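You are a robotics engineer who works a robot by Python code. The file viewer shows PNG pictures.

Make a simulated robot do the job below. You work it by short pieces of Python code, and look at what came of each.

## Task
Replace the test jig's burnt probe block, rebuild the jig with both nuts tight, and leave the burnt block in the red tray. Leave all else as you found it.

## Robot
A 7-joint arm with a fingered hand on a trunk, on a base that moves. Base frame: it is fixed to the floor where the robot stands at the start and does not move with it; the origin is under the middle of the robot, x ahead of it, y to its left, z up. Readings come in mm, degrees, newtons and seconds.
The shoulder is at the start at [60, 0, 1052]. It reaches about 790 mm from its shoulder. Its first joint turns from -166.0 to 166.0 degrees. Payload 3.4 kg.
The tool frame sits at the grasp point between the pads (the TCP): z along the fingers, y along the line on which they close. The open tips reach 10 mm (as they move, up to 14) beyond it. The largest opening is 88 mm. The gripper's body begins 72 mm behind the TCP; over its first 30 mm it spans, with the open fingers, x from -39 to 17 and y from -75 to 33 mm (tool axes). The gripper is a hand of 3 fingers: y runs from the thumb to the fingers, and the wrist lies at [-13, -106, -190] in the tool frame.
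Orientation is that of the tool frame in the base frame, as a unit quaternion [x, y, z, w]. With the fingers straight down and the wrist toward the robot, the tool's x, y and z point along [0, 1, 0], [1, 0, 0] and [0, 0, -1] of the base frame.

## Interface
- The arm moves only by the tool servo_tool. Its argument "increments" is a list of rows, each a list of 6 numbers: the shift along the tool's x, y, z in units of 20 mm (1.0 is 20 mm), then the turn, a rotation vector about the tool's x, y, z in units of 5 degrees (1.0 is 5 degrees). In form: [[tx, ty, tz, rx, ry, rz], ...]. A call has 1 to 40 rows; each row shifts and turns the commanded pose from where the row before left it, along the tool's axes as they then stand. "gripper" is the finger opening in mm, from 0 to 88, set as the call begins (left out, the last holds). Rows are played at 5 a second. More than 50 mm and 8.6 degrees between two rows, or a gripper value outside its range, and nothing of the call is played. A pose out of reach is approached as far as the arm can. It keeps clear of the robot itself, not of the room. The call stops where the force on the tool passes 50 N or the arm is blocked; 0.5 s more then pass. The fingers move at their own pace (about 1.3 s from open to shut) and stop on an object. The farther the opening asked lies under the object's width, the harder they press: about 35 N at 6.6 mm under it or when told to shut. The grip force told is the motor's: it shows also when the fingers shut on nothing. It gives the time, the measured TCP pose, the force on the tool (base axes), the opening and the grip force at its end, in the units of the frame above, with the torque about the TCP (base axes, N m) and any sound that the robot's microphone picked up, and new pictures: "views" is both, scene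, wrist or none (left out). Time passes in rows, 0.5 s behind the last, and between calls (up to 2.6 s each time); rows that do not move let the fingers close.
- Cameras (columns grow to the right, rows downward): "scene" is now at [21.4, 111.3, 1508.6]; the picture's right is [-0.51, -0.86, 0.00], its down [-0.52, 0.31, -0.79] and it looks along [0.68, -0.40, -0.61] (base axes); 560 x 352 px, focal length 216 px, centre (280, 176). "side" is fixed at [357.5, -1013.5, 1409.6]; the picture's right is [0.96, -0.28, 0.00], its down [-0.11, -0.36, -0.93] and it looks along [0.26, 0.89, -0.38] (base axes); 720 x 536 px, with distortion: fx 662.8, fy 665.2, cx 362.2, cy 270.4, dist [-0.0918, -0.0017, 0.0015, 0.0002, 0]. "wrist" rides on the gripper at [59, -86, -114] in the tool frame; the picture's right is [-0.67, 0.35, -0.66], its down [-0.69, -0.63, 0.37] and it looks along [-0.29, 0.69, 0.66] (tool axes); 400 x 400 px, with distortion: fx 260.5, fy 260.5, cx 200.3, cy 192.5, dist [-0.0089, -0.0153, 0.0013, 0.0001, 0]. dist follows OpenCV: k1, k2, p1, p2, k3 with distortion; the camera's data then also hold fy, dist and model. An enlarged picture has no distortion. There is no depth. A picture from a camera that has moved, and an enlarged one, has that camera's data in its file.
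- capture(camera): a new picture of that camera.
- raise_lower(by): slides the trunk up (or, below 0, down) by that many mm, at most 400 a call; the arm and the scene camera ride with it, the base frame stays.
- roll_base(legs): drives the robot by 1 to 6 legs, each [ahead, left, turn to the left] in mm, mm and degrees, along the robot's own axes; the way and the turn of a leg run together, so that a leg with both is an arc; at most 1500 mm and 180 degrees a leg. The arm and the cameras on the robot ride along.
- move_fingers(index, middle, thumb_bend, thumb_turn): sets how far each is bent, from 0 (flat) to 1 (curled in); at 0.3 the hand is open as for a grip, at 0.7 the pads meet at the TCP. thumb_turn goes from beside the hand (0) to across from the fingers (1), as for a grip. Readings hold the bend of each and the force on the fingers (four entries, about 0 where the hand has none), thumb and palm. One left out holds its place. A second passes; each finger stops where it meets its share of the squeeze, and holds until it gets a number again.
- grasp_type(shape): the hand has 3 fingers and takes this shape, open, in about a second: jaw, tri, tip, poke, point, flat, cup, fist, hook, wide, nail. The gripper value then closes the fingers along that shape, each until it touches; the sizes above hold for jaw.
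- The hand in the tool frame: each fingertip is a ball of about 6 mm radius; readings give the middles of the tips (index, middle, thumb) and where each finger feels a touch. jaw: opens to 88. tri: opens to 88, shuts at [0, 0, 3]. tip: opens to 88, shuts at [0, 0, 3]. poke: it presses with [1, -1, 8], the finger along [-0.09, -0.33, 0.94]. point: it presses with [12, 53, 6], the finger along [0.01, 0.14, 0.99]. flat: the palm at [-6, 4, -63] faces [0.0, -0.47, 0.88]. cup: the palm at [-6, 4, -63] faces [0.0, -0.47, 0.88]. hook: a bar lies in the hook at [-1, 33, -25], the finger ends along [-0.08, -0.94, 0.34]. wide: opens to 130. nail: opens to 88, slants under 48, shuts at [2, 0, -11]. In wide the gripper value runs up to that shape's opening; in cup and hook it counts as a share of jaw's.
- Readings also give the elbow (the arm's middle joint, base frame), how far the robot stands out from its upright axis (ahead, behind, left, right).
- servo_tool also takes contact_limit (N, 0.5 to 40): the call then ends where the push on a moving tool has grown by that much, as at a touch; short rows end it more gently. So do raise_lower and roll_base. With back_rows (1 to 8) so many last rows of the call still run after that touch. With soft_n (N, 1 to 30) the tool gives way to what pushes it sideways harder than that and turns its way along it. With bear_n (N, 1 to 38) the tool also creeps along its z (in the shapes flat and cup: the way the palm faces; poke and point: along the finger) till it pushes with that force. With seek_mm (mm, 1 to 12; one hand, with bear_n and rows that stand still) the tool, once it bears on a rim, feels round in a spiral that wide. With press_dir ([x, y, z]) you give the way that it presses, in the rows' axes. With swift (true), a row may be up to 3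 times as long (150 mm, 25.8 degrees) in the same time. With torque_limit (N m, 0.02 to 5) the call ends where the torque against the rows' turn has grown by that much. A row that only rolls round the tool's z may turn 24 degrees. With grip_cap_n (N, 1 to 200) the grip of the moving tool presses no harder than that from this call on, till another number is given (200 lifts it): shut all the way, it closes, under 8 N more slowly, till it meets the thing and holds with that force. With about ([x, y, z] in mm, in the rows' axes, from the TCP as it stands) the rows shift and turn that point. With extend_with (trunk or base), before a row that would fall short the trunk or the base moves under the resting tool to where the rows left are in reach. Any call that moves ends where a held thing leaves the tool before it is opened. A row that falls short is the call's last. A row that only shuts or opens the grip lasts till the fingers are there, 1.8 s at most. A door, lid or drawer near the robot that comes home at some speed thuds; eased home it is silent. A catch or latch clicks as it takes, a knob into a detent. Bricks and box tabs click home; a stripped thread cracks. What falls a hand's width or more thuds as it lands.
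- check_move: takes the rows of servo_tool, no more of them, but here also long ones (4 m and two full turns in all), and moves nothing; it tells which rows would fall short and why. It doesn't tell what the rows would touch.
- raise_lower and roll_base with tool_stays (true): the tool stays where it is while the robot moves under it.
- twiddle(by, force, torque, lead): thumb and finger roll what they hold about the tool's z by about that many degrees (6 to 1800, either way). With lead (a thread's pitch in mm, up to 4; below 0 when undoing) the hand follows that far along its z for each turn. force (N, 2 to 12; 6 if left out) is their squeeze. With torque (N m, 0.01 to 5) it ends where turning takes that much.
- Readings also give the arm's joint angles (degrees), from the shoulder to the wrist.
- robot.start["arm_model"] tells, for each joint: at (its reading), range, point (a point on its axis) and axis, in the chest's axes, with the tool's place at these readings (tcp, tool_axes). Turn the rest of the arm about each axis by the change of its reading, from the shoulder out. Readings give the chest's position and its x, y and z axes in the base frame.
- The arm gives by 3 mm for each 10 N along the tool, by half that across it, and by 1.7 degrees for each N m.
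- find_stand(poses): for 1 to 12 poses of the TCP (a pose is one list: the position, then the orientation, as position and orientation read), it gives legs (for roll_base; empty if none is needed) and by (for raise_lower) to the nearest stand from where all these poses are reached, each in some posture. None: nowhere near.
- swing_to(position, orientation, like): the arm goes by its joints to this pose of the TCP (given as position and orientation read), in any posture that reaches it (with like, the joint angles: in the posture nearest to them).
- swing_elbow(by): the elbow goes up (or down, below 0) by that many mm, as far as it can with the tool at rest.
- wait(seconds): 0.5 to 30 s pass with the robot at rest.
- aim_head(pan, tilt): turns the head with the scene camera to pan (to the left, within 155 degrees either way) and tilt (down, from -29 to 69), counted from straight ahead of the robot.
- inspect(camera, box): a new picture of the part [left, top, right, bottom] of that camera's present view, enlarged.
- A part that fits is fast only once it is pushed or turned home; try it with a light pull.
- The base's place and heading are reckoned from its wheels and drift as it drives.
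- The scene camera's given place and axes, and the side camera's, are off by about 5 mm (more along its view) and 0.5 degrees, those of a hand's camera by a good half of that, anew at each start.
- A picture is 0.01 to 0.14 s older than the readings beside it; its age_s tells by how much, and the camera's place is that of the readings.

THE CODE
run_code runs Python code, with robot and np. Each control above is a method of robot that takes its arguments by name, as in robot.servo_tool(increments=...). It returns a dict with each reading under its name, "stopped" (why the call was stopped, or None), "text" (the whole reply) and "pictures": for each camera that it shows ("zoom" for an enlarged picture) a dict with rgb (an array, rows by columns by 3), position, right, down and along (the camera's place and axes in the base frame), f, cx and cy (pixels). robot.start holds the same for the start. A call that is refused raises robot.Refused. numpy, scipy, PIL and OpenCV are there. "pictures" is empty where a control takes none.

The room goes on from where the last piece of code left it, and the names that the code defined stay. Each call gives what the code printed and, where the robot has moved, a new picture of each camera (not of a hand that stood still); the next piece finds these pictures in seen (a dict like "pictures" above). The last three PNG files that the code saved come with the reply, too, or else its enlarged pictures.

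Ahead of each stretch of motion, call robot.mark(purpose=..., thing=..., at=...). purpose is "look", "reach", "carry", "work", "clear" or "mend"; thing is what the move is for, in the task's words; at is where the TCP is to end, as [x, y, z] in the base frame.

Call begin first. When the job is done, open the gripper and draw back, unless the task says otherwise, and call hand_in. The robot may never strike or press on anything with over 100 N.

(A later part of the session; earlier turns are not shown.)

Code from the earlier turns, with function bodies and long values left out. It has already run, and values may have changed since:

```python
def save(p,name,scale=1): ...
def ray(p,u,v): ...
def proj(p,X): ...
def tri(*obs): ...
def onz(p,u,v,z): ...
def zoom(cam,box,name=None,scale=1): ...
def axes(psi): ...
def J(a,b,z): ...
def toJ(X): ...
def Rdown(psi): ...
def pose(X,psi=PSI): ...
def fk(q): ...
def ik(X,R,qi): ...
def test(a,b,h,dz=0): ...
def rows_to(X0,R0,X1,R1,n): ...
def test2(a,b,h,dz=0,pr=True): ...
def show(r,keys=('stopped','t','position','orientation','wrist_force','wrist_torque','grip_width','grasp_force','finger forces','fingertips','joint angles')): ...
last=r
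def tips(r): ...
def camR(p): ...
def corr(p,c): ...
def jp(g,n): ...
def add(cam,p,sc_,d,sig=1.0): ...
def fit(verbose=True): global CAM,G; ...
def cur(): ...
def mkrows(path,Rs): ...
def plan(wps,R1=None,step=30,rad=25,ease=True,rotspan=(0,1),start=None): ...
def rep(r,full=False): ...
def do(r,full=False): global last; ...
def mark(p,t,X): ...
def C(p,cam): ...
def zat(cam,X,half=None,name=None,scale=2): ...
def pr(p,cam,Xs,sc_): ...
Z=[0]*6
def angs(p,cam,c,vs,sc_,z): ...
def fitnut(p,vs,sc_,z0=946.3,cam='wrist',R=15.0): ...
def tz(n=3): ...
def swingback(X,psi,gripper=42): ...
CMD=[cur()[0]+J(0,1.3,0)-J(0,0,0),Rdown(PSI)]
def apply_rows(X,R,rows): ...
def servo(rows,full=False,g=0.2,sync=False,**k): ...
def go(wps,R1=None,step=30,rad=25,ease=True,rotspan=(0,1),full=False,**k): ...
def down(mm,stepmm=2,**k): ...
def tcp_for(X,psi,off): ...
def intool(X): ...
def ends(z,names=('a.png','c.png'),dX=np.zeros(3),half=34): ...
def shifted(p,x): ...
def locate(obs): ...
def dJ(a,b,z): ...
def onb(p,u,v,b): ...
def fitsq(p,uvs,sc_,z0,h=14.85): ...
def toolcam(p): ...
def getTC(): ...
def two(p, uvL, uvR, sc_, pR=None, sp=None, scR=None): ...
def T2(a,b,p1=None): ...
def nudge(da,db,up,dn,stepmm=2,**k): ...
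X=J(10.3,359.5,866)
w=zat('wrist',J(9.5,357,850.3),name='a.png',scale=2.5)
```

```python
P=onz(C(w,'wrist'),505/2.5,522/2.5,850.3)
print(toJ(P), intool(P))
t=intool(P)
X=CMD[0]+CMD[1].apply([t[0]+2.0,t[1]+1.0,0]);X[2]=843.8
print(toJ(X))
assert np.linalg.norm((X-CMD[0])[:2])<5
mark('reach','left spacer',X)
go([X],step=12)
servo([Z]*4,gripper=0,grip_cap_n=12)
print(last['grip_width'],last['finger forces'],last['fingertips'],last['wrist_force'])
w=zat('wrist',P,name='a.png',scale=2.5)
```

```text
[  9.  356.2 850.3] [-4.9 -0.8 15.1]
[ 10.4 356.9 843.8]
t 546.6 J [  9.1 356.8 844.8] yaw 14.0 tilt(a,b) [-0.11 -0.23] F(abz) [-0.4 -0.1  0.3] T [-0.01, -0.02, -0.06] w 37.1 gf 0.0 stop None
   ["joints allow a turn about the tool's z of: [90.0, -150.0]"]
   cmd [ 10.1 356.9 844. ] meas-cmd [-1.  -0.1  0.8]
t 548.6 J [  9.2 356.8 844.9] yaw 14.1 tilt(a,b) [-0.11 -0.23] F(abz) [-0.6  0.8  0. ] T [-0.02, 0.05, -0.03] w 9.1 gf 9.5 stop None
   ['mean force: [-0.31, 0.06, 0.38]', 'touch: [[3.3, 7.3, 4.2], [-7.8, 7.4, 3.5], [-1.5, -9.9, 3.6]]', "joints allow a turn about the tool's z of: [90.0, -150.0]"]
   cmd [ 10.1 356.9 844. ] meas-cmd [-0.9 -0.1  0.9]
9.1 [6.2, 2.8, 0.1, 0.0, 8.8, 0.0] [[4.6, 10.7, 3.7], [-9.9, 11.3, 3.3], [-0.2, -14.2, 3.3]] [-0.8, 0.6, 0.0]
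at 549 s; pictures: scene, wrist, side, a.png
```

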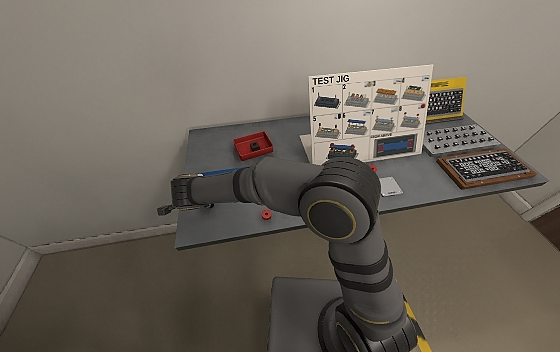

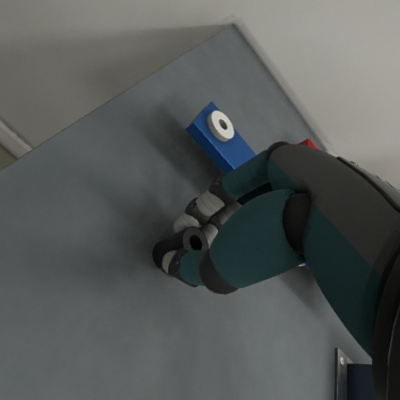

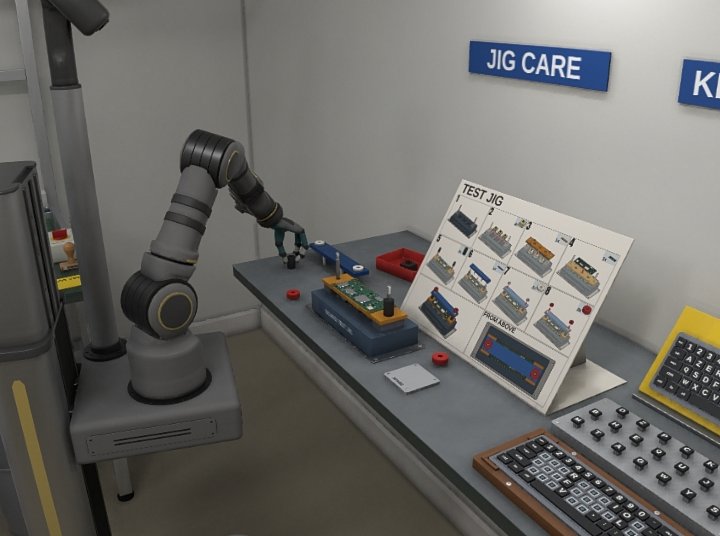

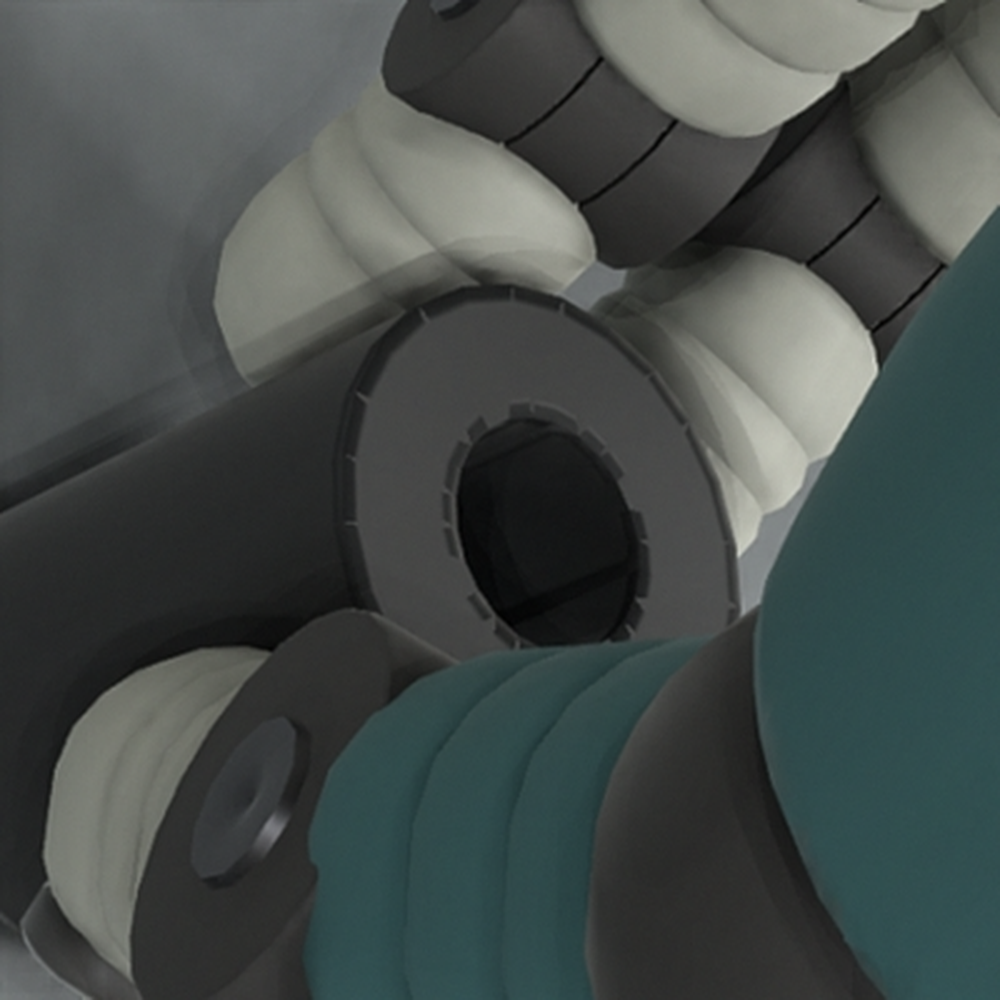

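```python
X=J(0.6,100.3,971.5)
mark('carry','left spacer',X)
go([J(10,357,900),J(6,200,988),J(0.6,100.3,988),X],step=30,rad=30)
print(last['grip_width'],last['finger forces'],last['fingertips'],last['wrist_force'])
w=zat('wrist',J(0,98.1,945),half=45,name='a.png',scale=2.5)
d=zat('side',J(0,98.1,945),name='b.png',scale=1.5)
s=zat('scene',J(0,98.1,945),name='c.png',scale=2)
```

```text
t 552.7 J [  0.1  99.9 974.8] yaw 14.0 tilt(a,b) [ 0.05 -0.25] F(abz) [ 0.2  0.4 -0.5] T [-0.03, -0.05, 0.0] w 9.2 gf 12.0 stop None
   ['touch: [[2.7, 6.1, 3.2], [-8.8, 8.4, 2.5], [-0.8, -9.9, 3.2]]', "joints allow a turn about the tool's z of: [120.0, -140.0]"]
   cmd [  0.5 100.2 972.2] meas-cmd [-0.4 -0.3  2.6]
9.2 [7.6, 4.6, 0.0, 0.1, 11.4, 0.0] [[3.8, 9.1, 2.7], [-9.9, 11.3, 3.3], [-0.3, -12.7, 2.9]] [0.1, 0.4, -0.5]
at 553 s; pictures: scene, wrist, side, a.png, b.png, c.png
```

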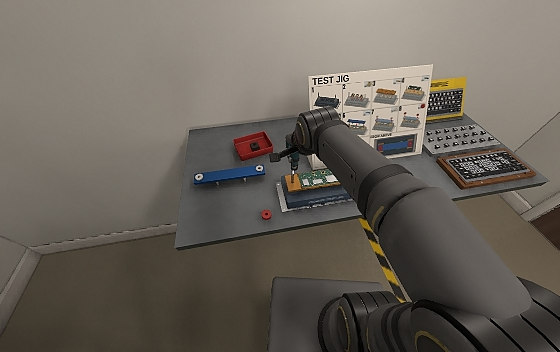

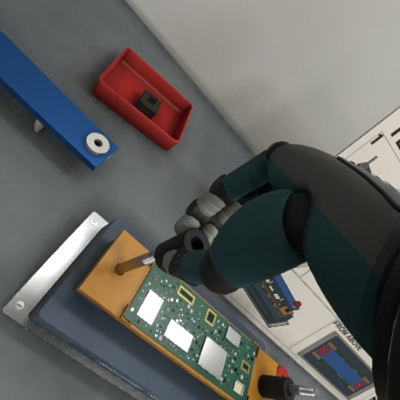

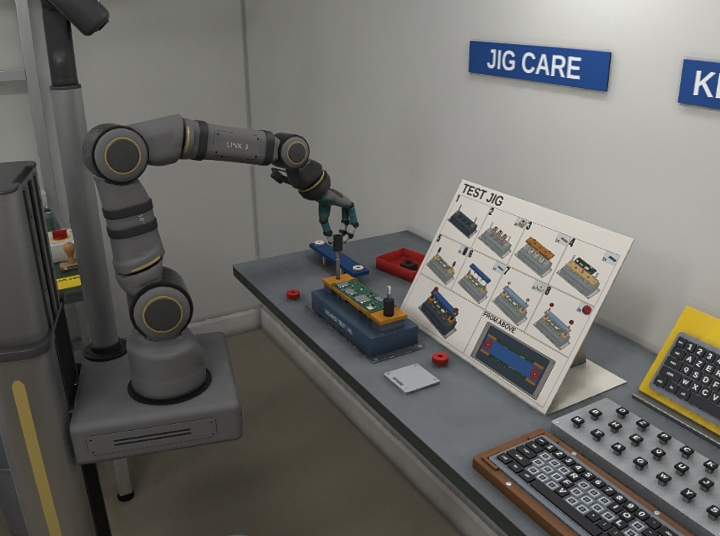

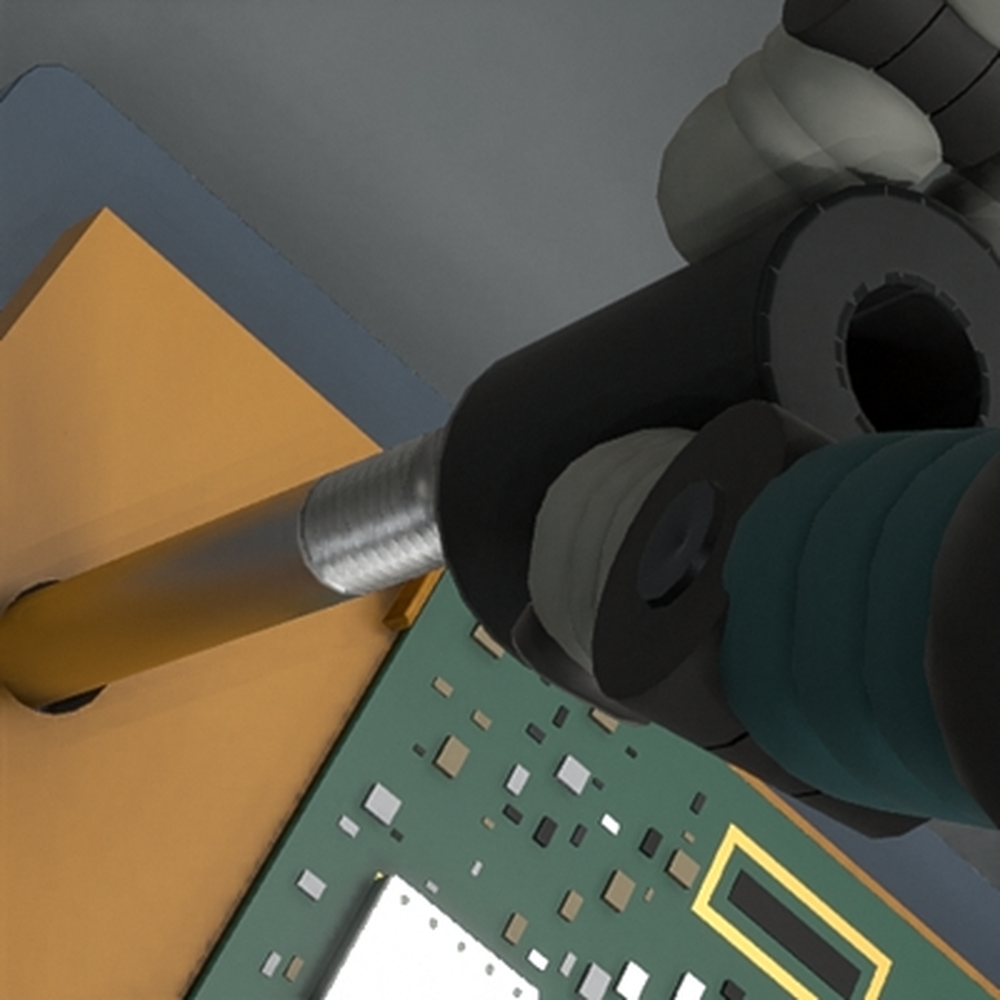

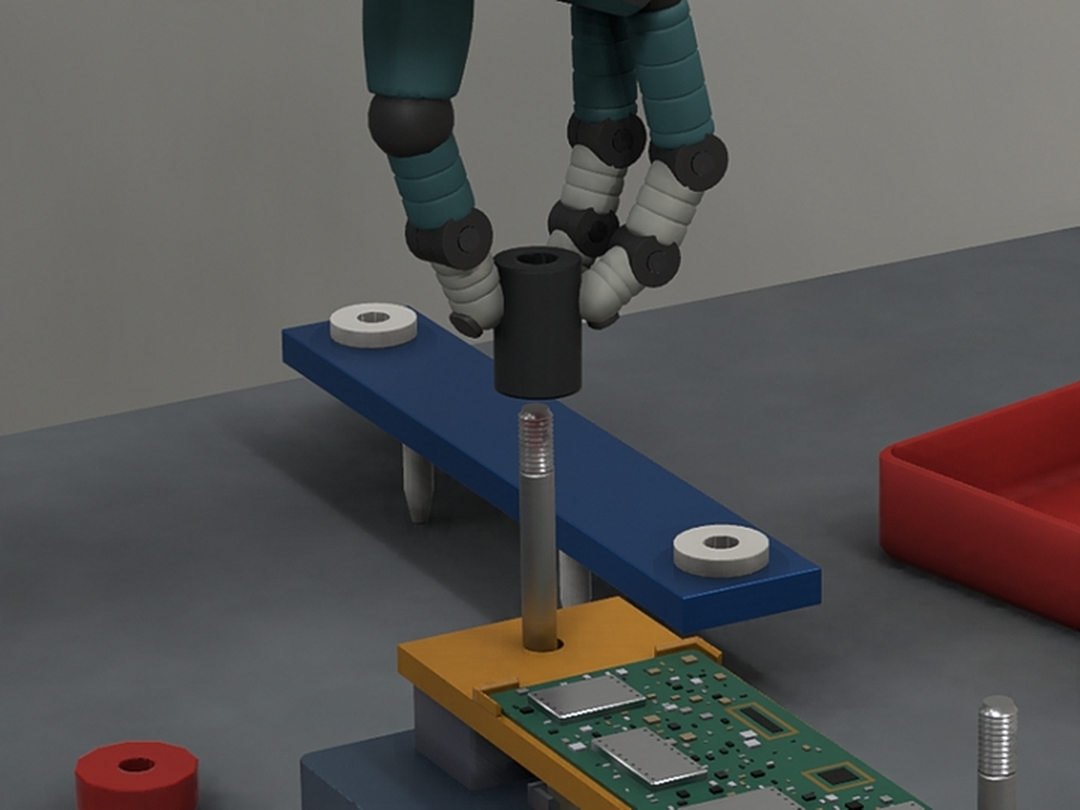

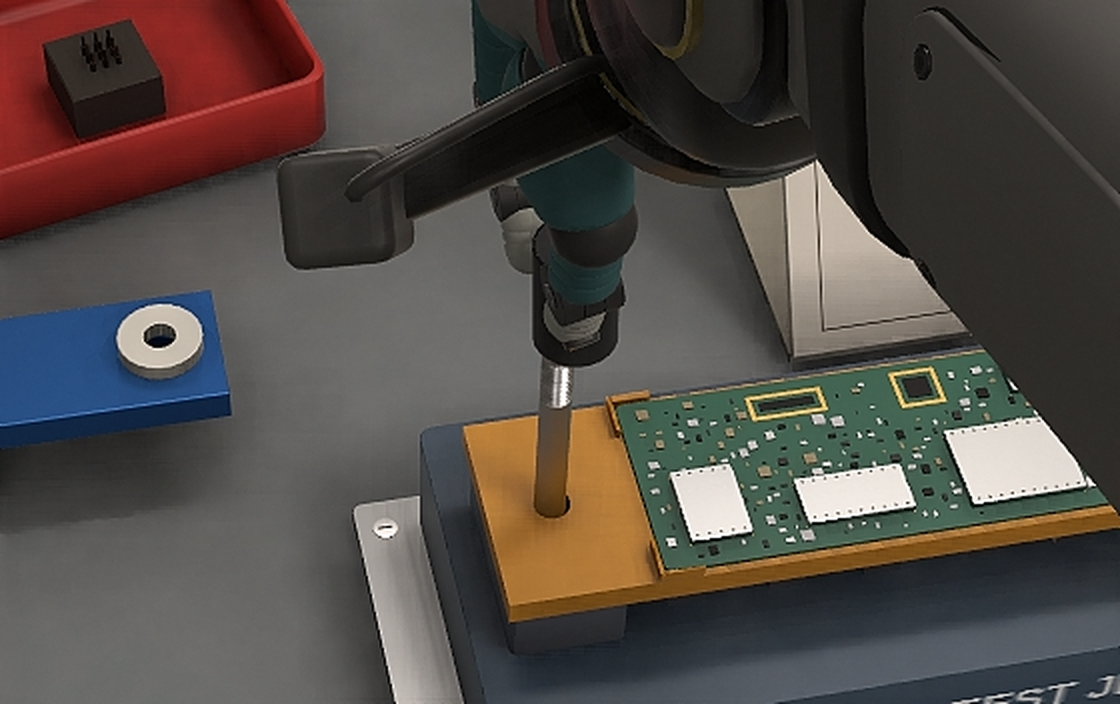

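```python
go([CMD[0]+dJ(1.1,3.1,-2.6)],step=2,ease=False,contact_limit=2.5,g=0)
w=zat('wrist',J(0,98.1,945),half=45,name='a.png',scale=2.5)
d=zat('side',J(0,98.1,945),half=30,name='b.png',scale=1.5)
s=zat('scene',J(0,98.1,945),half=24,name='c.png',scale=2)
```

```text
t 554.4 J [  2.  102.4 969.1] yaw 14.0 tilt(a,b) [-0.11 -0.23] F(abz) [-0.6 -0.2  0.3] T [-0.02, 0.0, -0.02] w 8.4 gf 11.9 stop None
   ['touch: [[4.0, 5.2, 3.7], [-8.8, 7.9, 3.1], [-1.8, -10.1, 3.5]]', "joints allow a turn about the tool's z of: [120.0, -140.0]"]
   cmd [  1.6 103.3 969.6] meas-cmd [ 0.4 -0.9 -0.5]
at 554 s; pictures: scene, wrist, side, a.png, b.png, c.png
```

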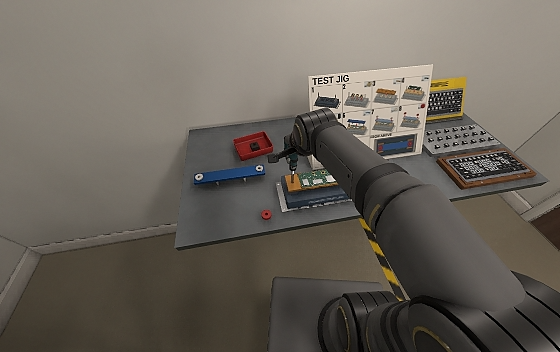

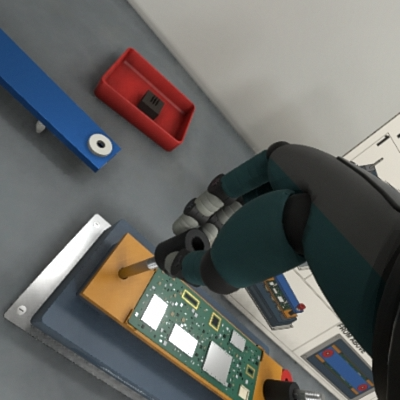

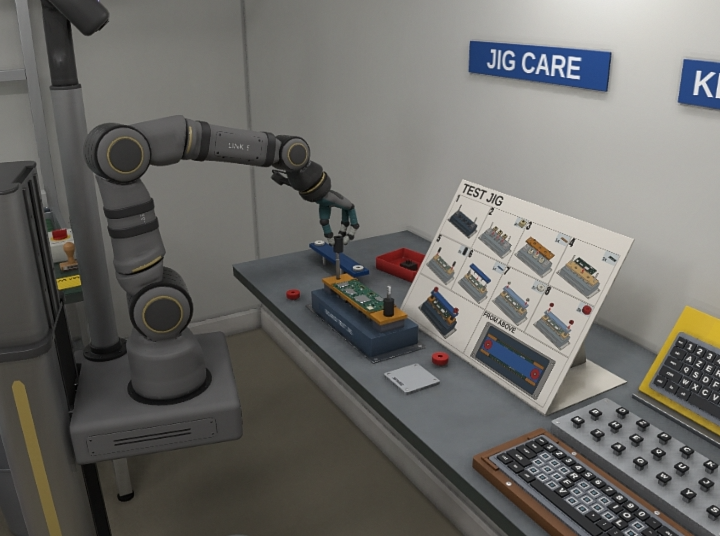

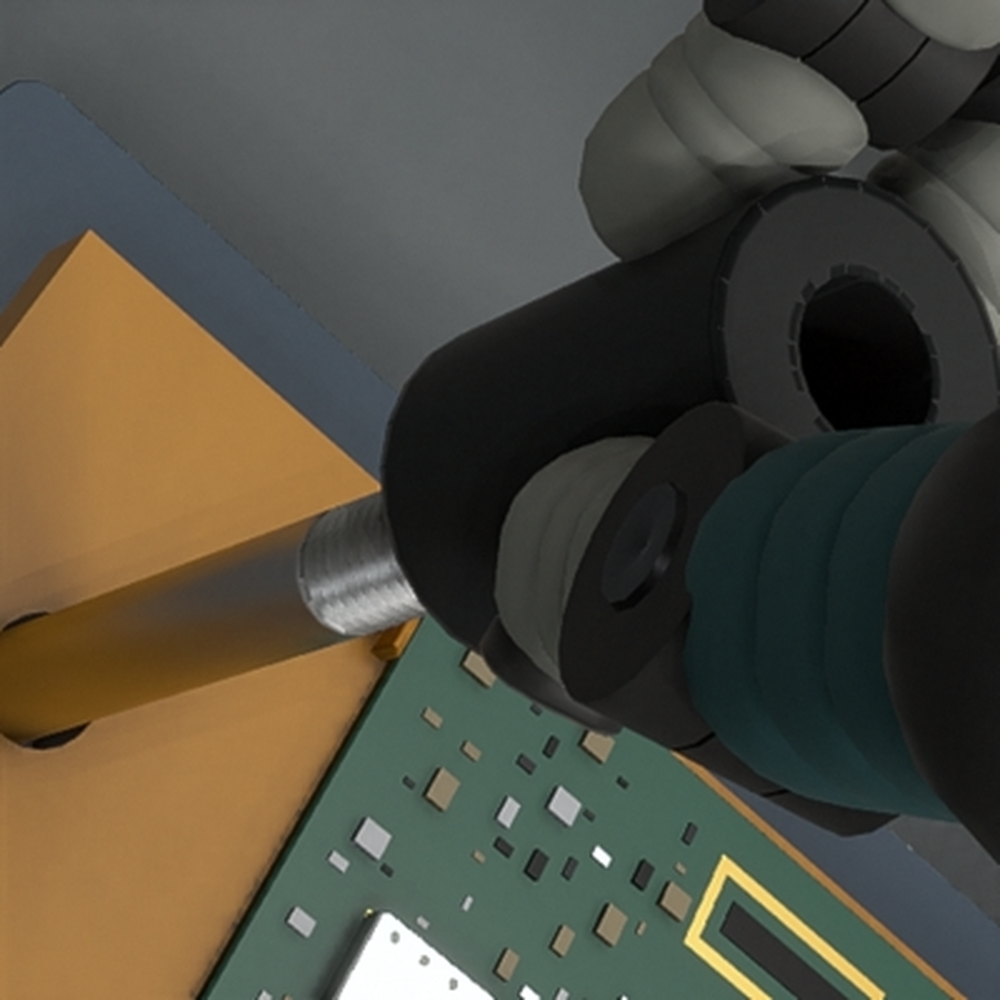

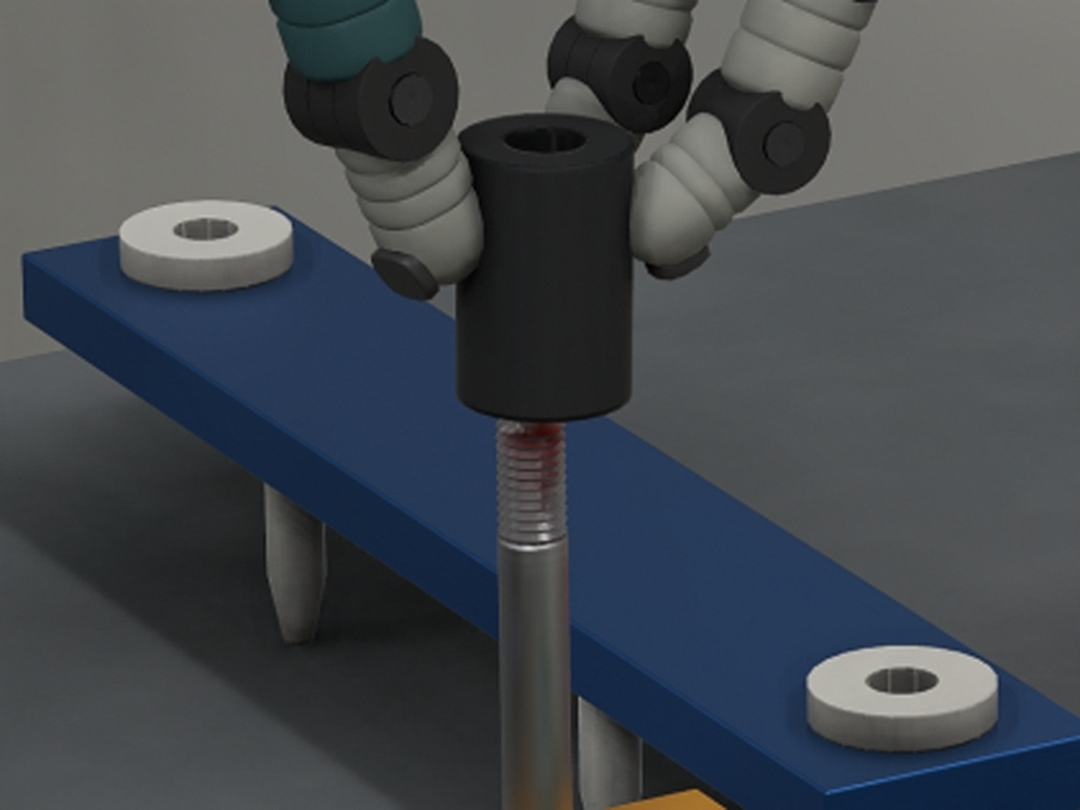

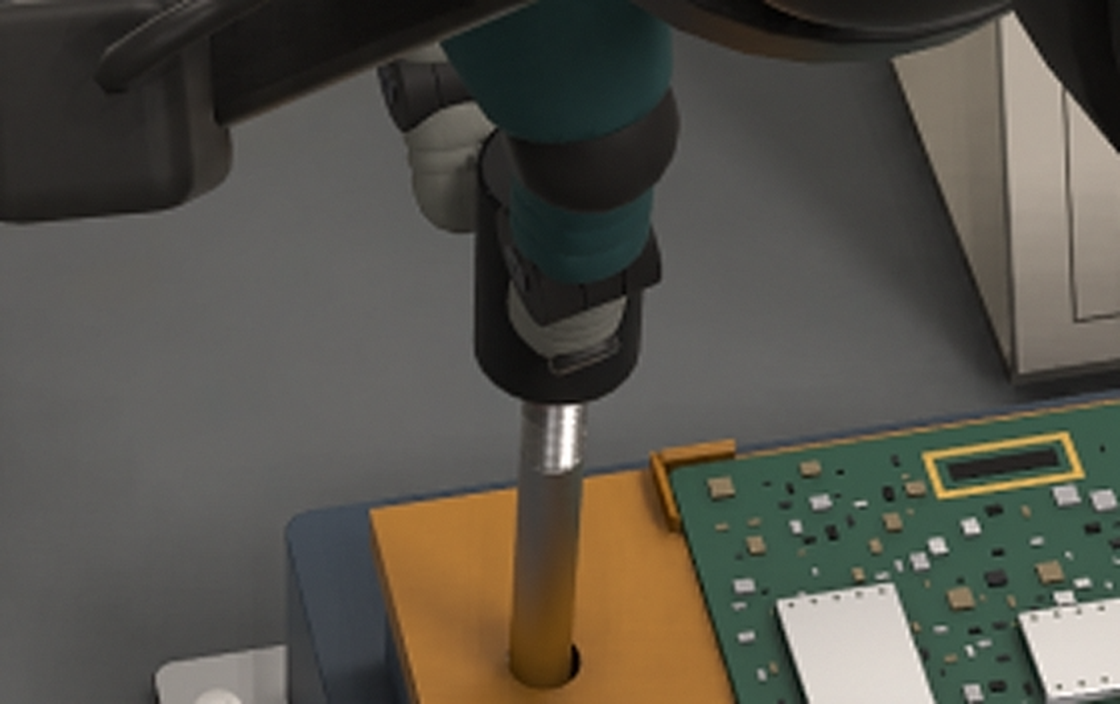

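```python
nudge(-1.55,0.0,0.0,9,contact_limit=3)
print(last['grip_width'],last['finger forces'],last['fingertips'],last['wrist_force'])
if not last['stopped']:
    down(53,5,contact_limit=4)
w=zat('wrist',J(0,98.1,945),half=45,name='a.png',scale=2.5)
d=zat('side',J(0,98.1,935),half=30,name='b.png',scale=1.5)
s=zat('scene',J(0,98.1,935),half=24,name='c.png',scale=2)
```

```text
t 556.3 J [  0.8 103.8 960.7] yaw 14.0 tilt(a,b) [ 0.05 -0.25] F(abz) [ 0.3 -0.9  0.7] T [0.02, 0.0, 0.0] w 8.7 gf 11.7 stop None
   ['touch: [[4.3, 5.6, 2.9], [-8.9, 8.0, 3.4], [-0.5, -8.7, 3.2]]', "joints allow a turn about the tool's z of: [120.0, -150.0]"]
   cmd [  0.1 103.3 960.6] meas-cmd [0.7 0.5 0.1]
8.7 [7.6, 3.9, 0.0, 0.0, 11.6, 0.1] [[6.5, 7.5, 3.2], [-9.9, 11.7, 3.5], [-0.1, -13.5, 2.9]] [0.5, -0.8, 0.7]
t 557.6 J [ -0.  103.4 952.1] yaw 14.0 tilt(a,b) [ 0.05 -0.25] F(abz) [0.9 1.4 2.3] T [-0.02, -0.02, 0.0] w 9.0 gf 12.6 stop stopped in row 4: the force on the tool changed by as much as was asked; the commanded pose now lies on the row's line, as far along as the tool got
   ['touch: [[2.0, 6.1, 2.3], [-7.6, 7.4, 4.3], [-1.0, -9.3, 2.9]]', "joints allow a turn about the tool's z of: [130.0, -150.0]", "stopped in row 4: the force on the tool changed by as much as was asked; the commanded pose now lies on the row's line, as far along as the tool got"]
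   cmd [  0.1 103.3 952.1] meas-cmd [-0.1  0.1  0. ]
at 558 s; pictures: scene, wrist, side, a.png, b.png, c.png
```

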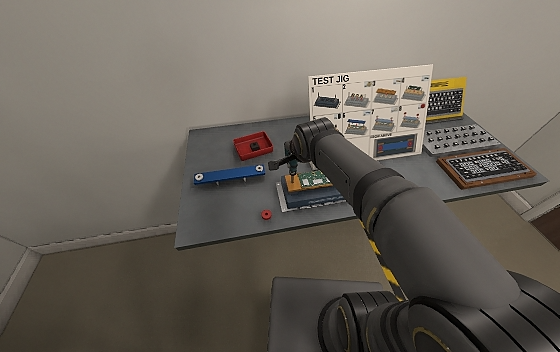

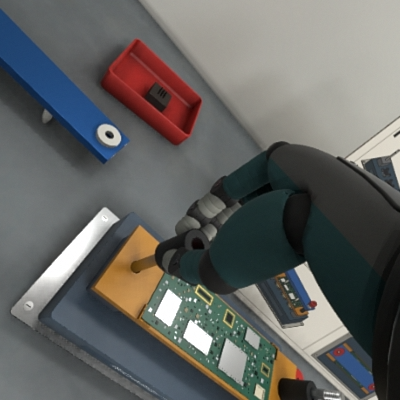

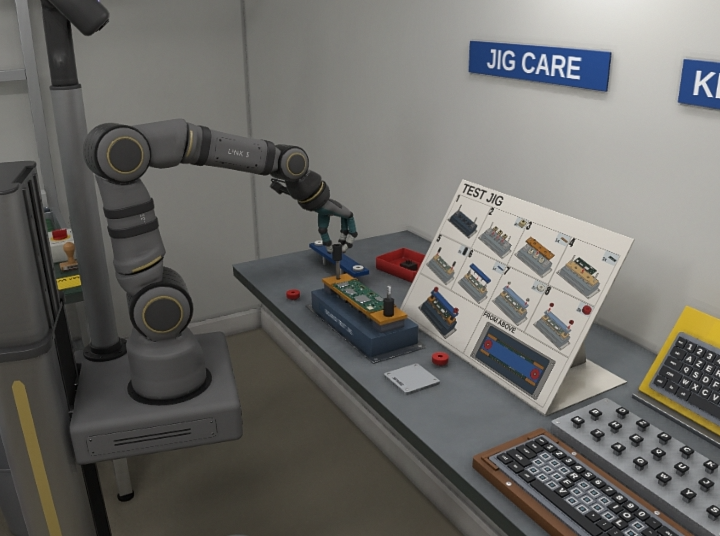

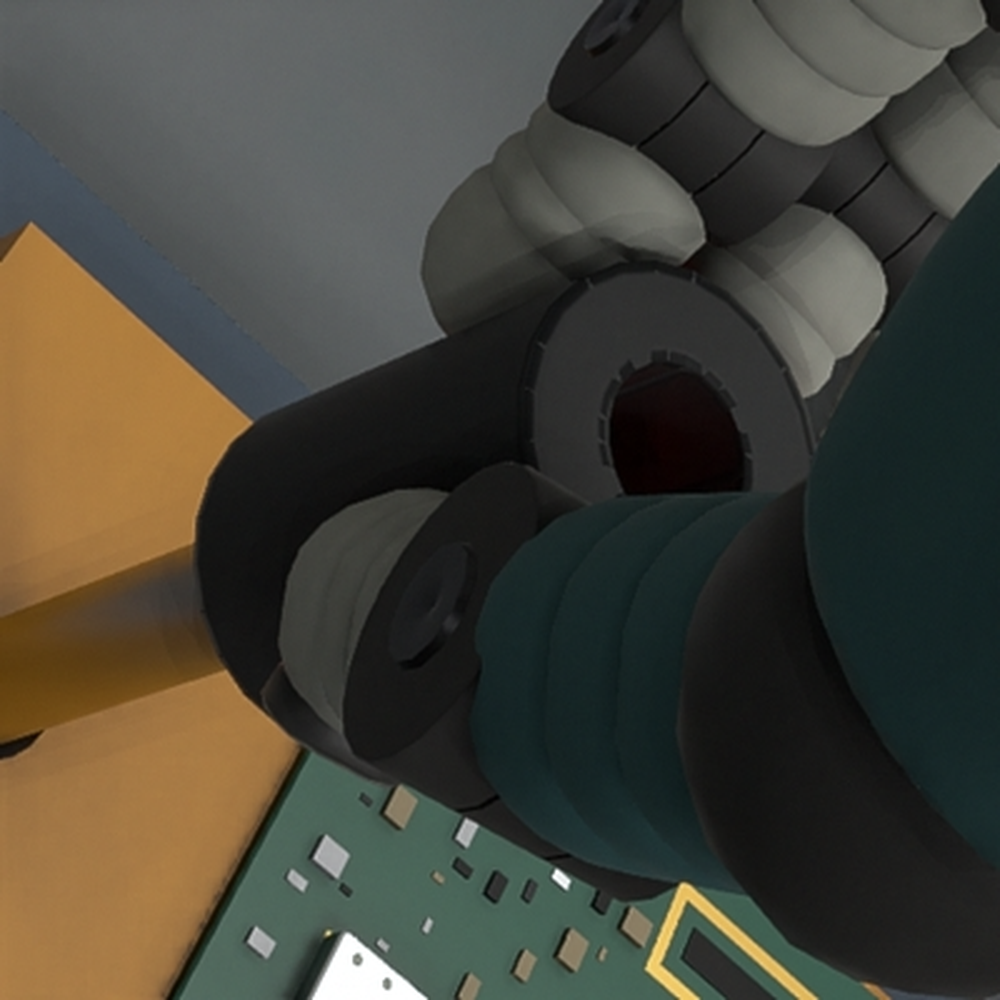

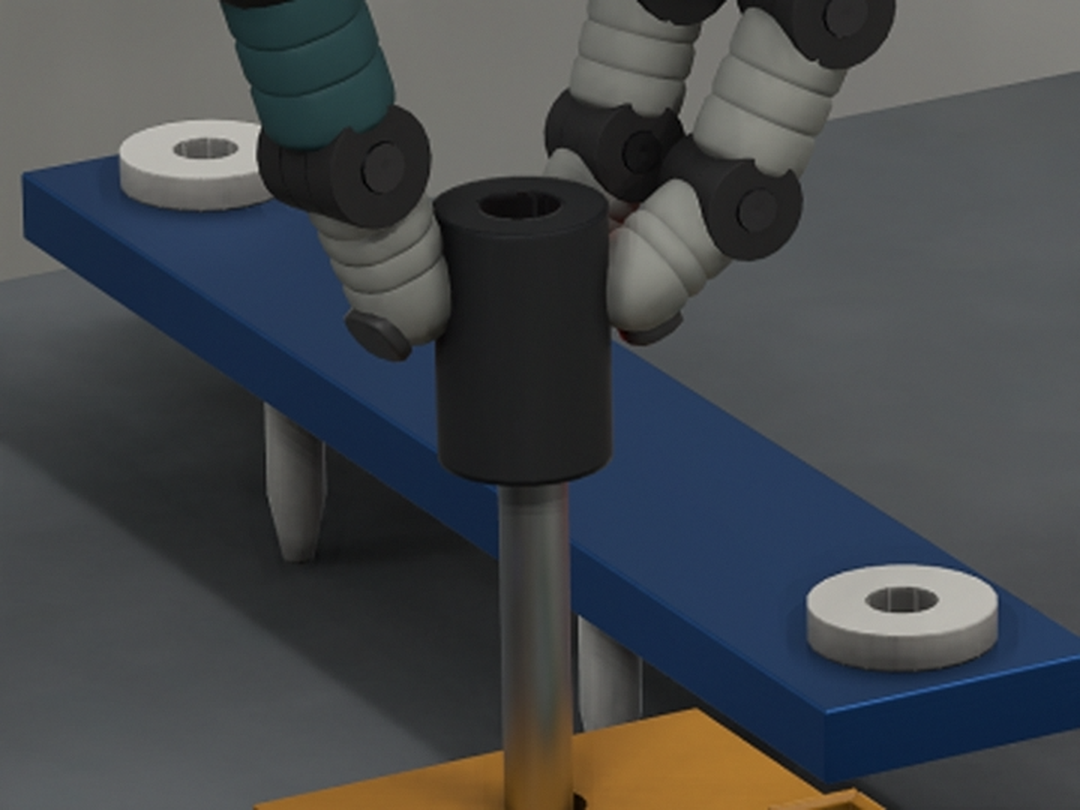

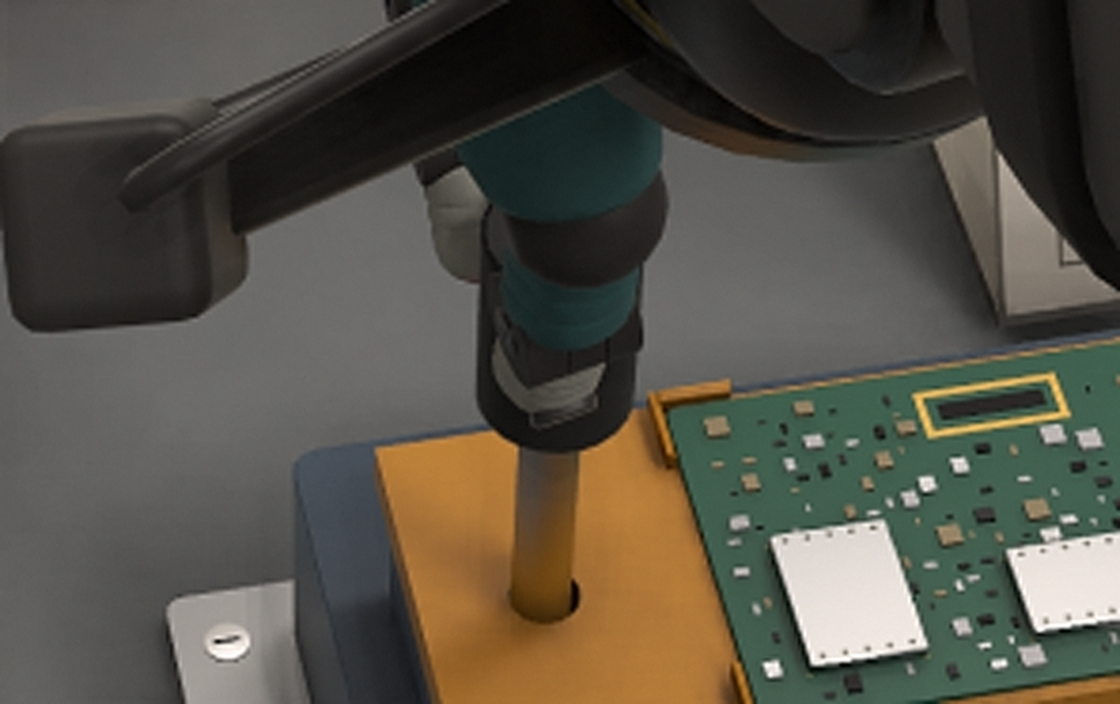

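```python
nudge(1.0,0.2,0.6,45.5,stepmm=4,contact_limit=4)
print(last['grip_width'],last['finger forces'],last['fingertips'],last['wrist_force'])
d=zat('side',J(0,98.1,915),half=30,name='b.png',scale=1.5)
s=zat('scene',J(0,98.1,915),half=24,name='c.png',scale=2)
```

```text
t 559.0 J [  1.3 102.5 950.8] yaw 14.1 tilt(a,b) [ 0.05 -0.25] F(abz) [ 0.6 -0.5 -0.2] T [-0.02, 0.0, 0.03] w 8.1 gf 12.3 stop stopped in row 5: the force on the tool changed by as much as was asked; the commanded pose now lies on the row's line, as far along as the tool got
   ['touch: [[2.5, 6.4, 2.8], [-7.9, 8.0, 3.9], [-3.1, -10.3, 2.9]]', "joints allow a turn about the tool's z of: [130.0, -150.0]", "stopped in row 5: the force on the tool changed by as much as was asked; the commanded pose now lies on the row's line, as far along as the tool got"]
   cmd [  0.1 103.3 950.8] meas-cmd [ 1.2 -0.8  0. ]
8.1 [8.7, 4.1, 0.0, 0.0, 11.1, 0.1] [[3.8, 7.2, 3.3], [-9.0, 11.0, 3.5], [-0.9, -14.1, 2.7]] [0.7, -0.3, -0.2]
at 559 s; pictures: scene, wrist, side, b.png, c.png
```

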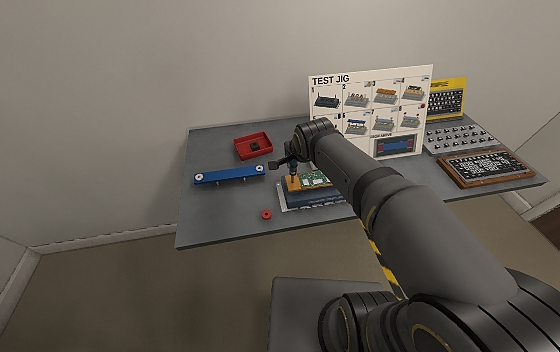

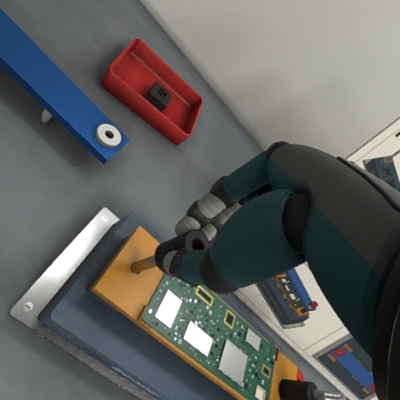

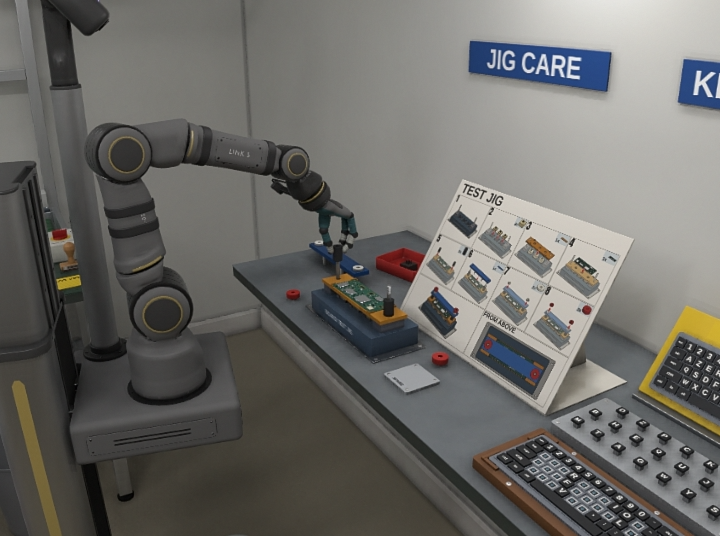

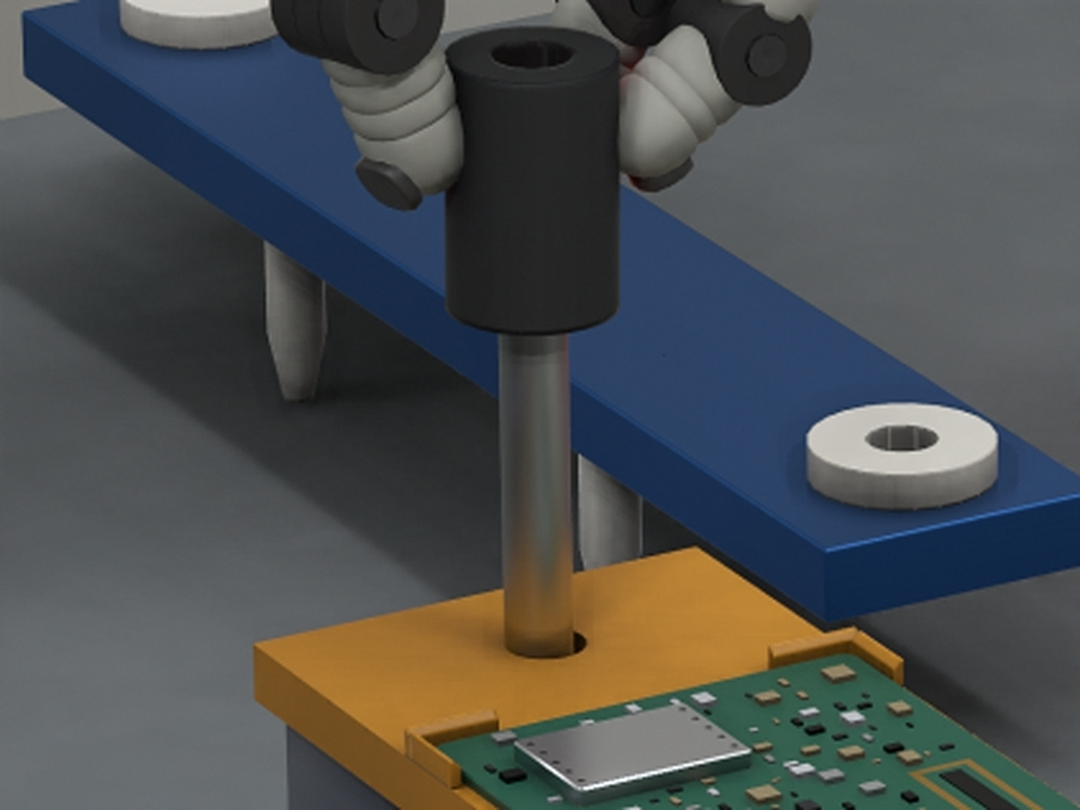

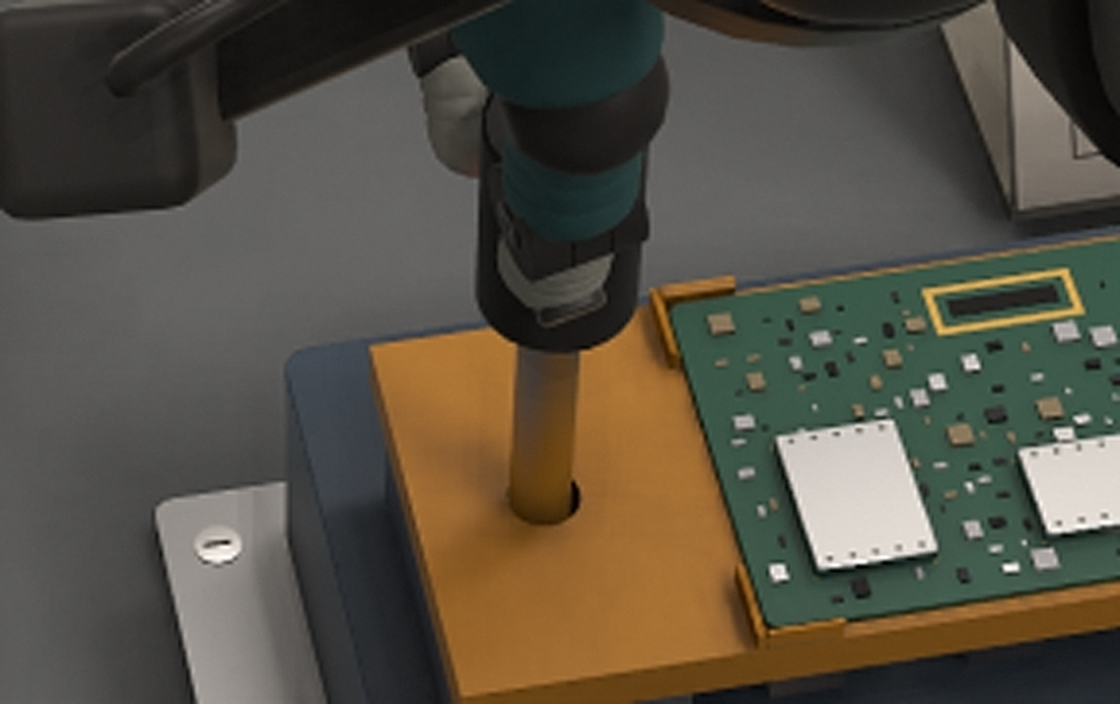

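```python
nudge(0.35,0.8,0.8,44.5,stepmm=4,contact_limit=4)
print(last['grip_width'],last['finger forces'],last['fingertips'],last['wrist_force'])
d=zat('side',J(0,98.1,915),half=30,name='b.png',scale=1.5)
s=zat('scene',J(0,98.1,915),half=24,name='c.png',scale=2)
```

```text
t 562.2 J [  3.1 104.4 908.2] yaw 14.1 tilt(a,b) [ 0.05 -0.25] F(abz) [-2.1 -0.6  2.6] T [-0.03, 0.01, -0.01] w 8.2 gf 11.5 stop None
   ['touch: [[1.7, 4.4, 2.9], [-8.5, 7.1, 3.1], [-1.9, -11.3, 3.0]]', "joints allow a turn about the tool's z of: [150.0, 0.0]"]
   cmd [  1.4 104.3 907.1] meas-cmd [1.7 0.1 1.1]
8.2 [8.1, 3.7, 0.1, 0.1, 12.1, 0.0] [[3.6, 8.0, 3.5], [-9.0, 11.0, 3.5], [-0.9, -14.1, 2.7]] [-1.9, -1.1, 2.6]
at 562 s; pictures: scene, wrist, side, b.png, c.png
```

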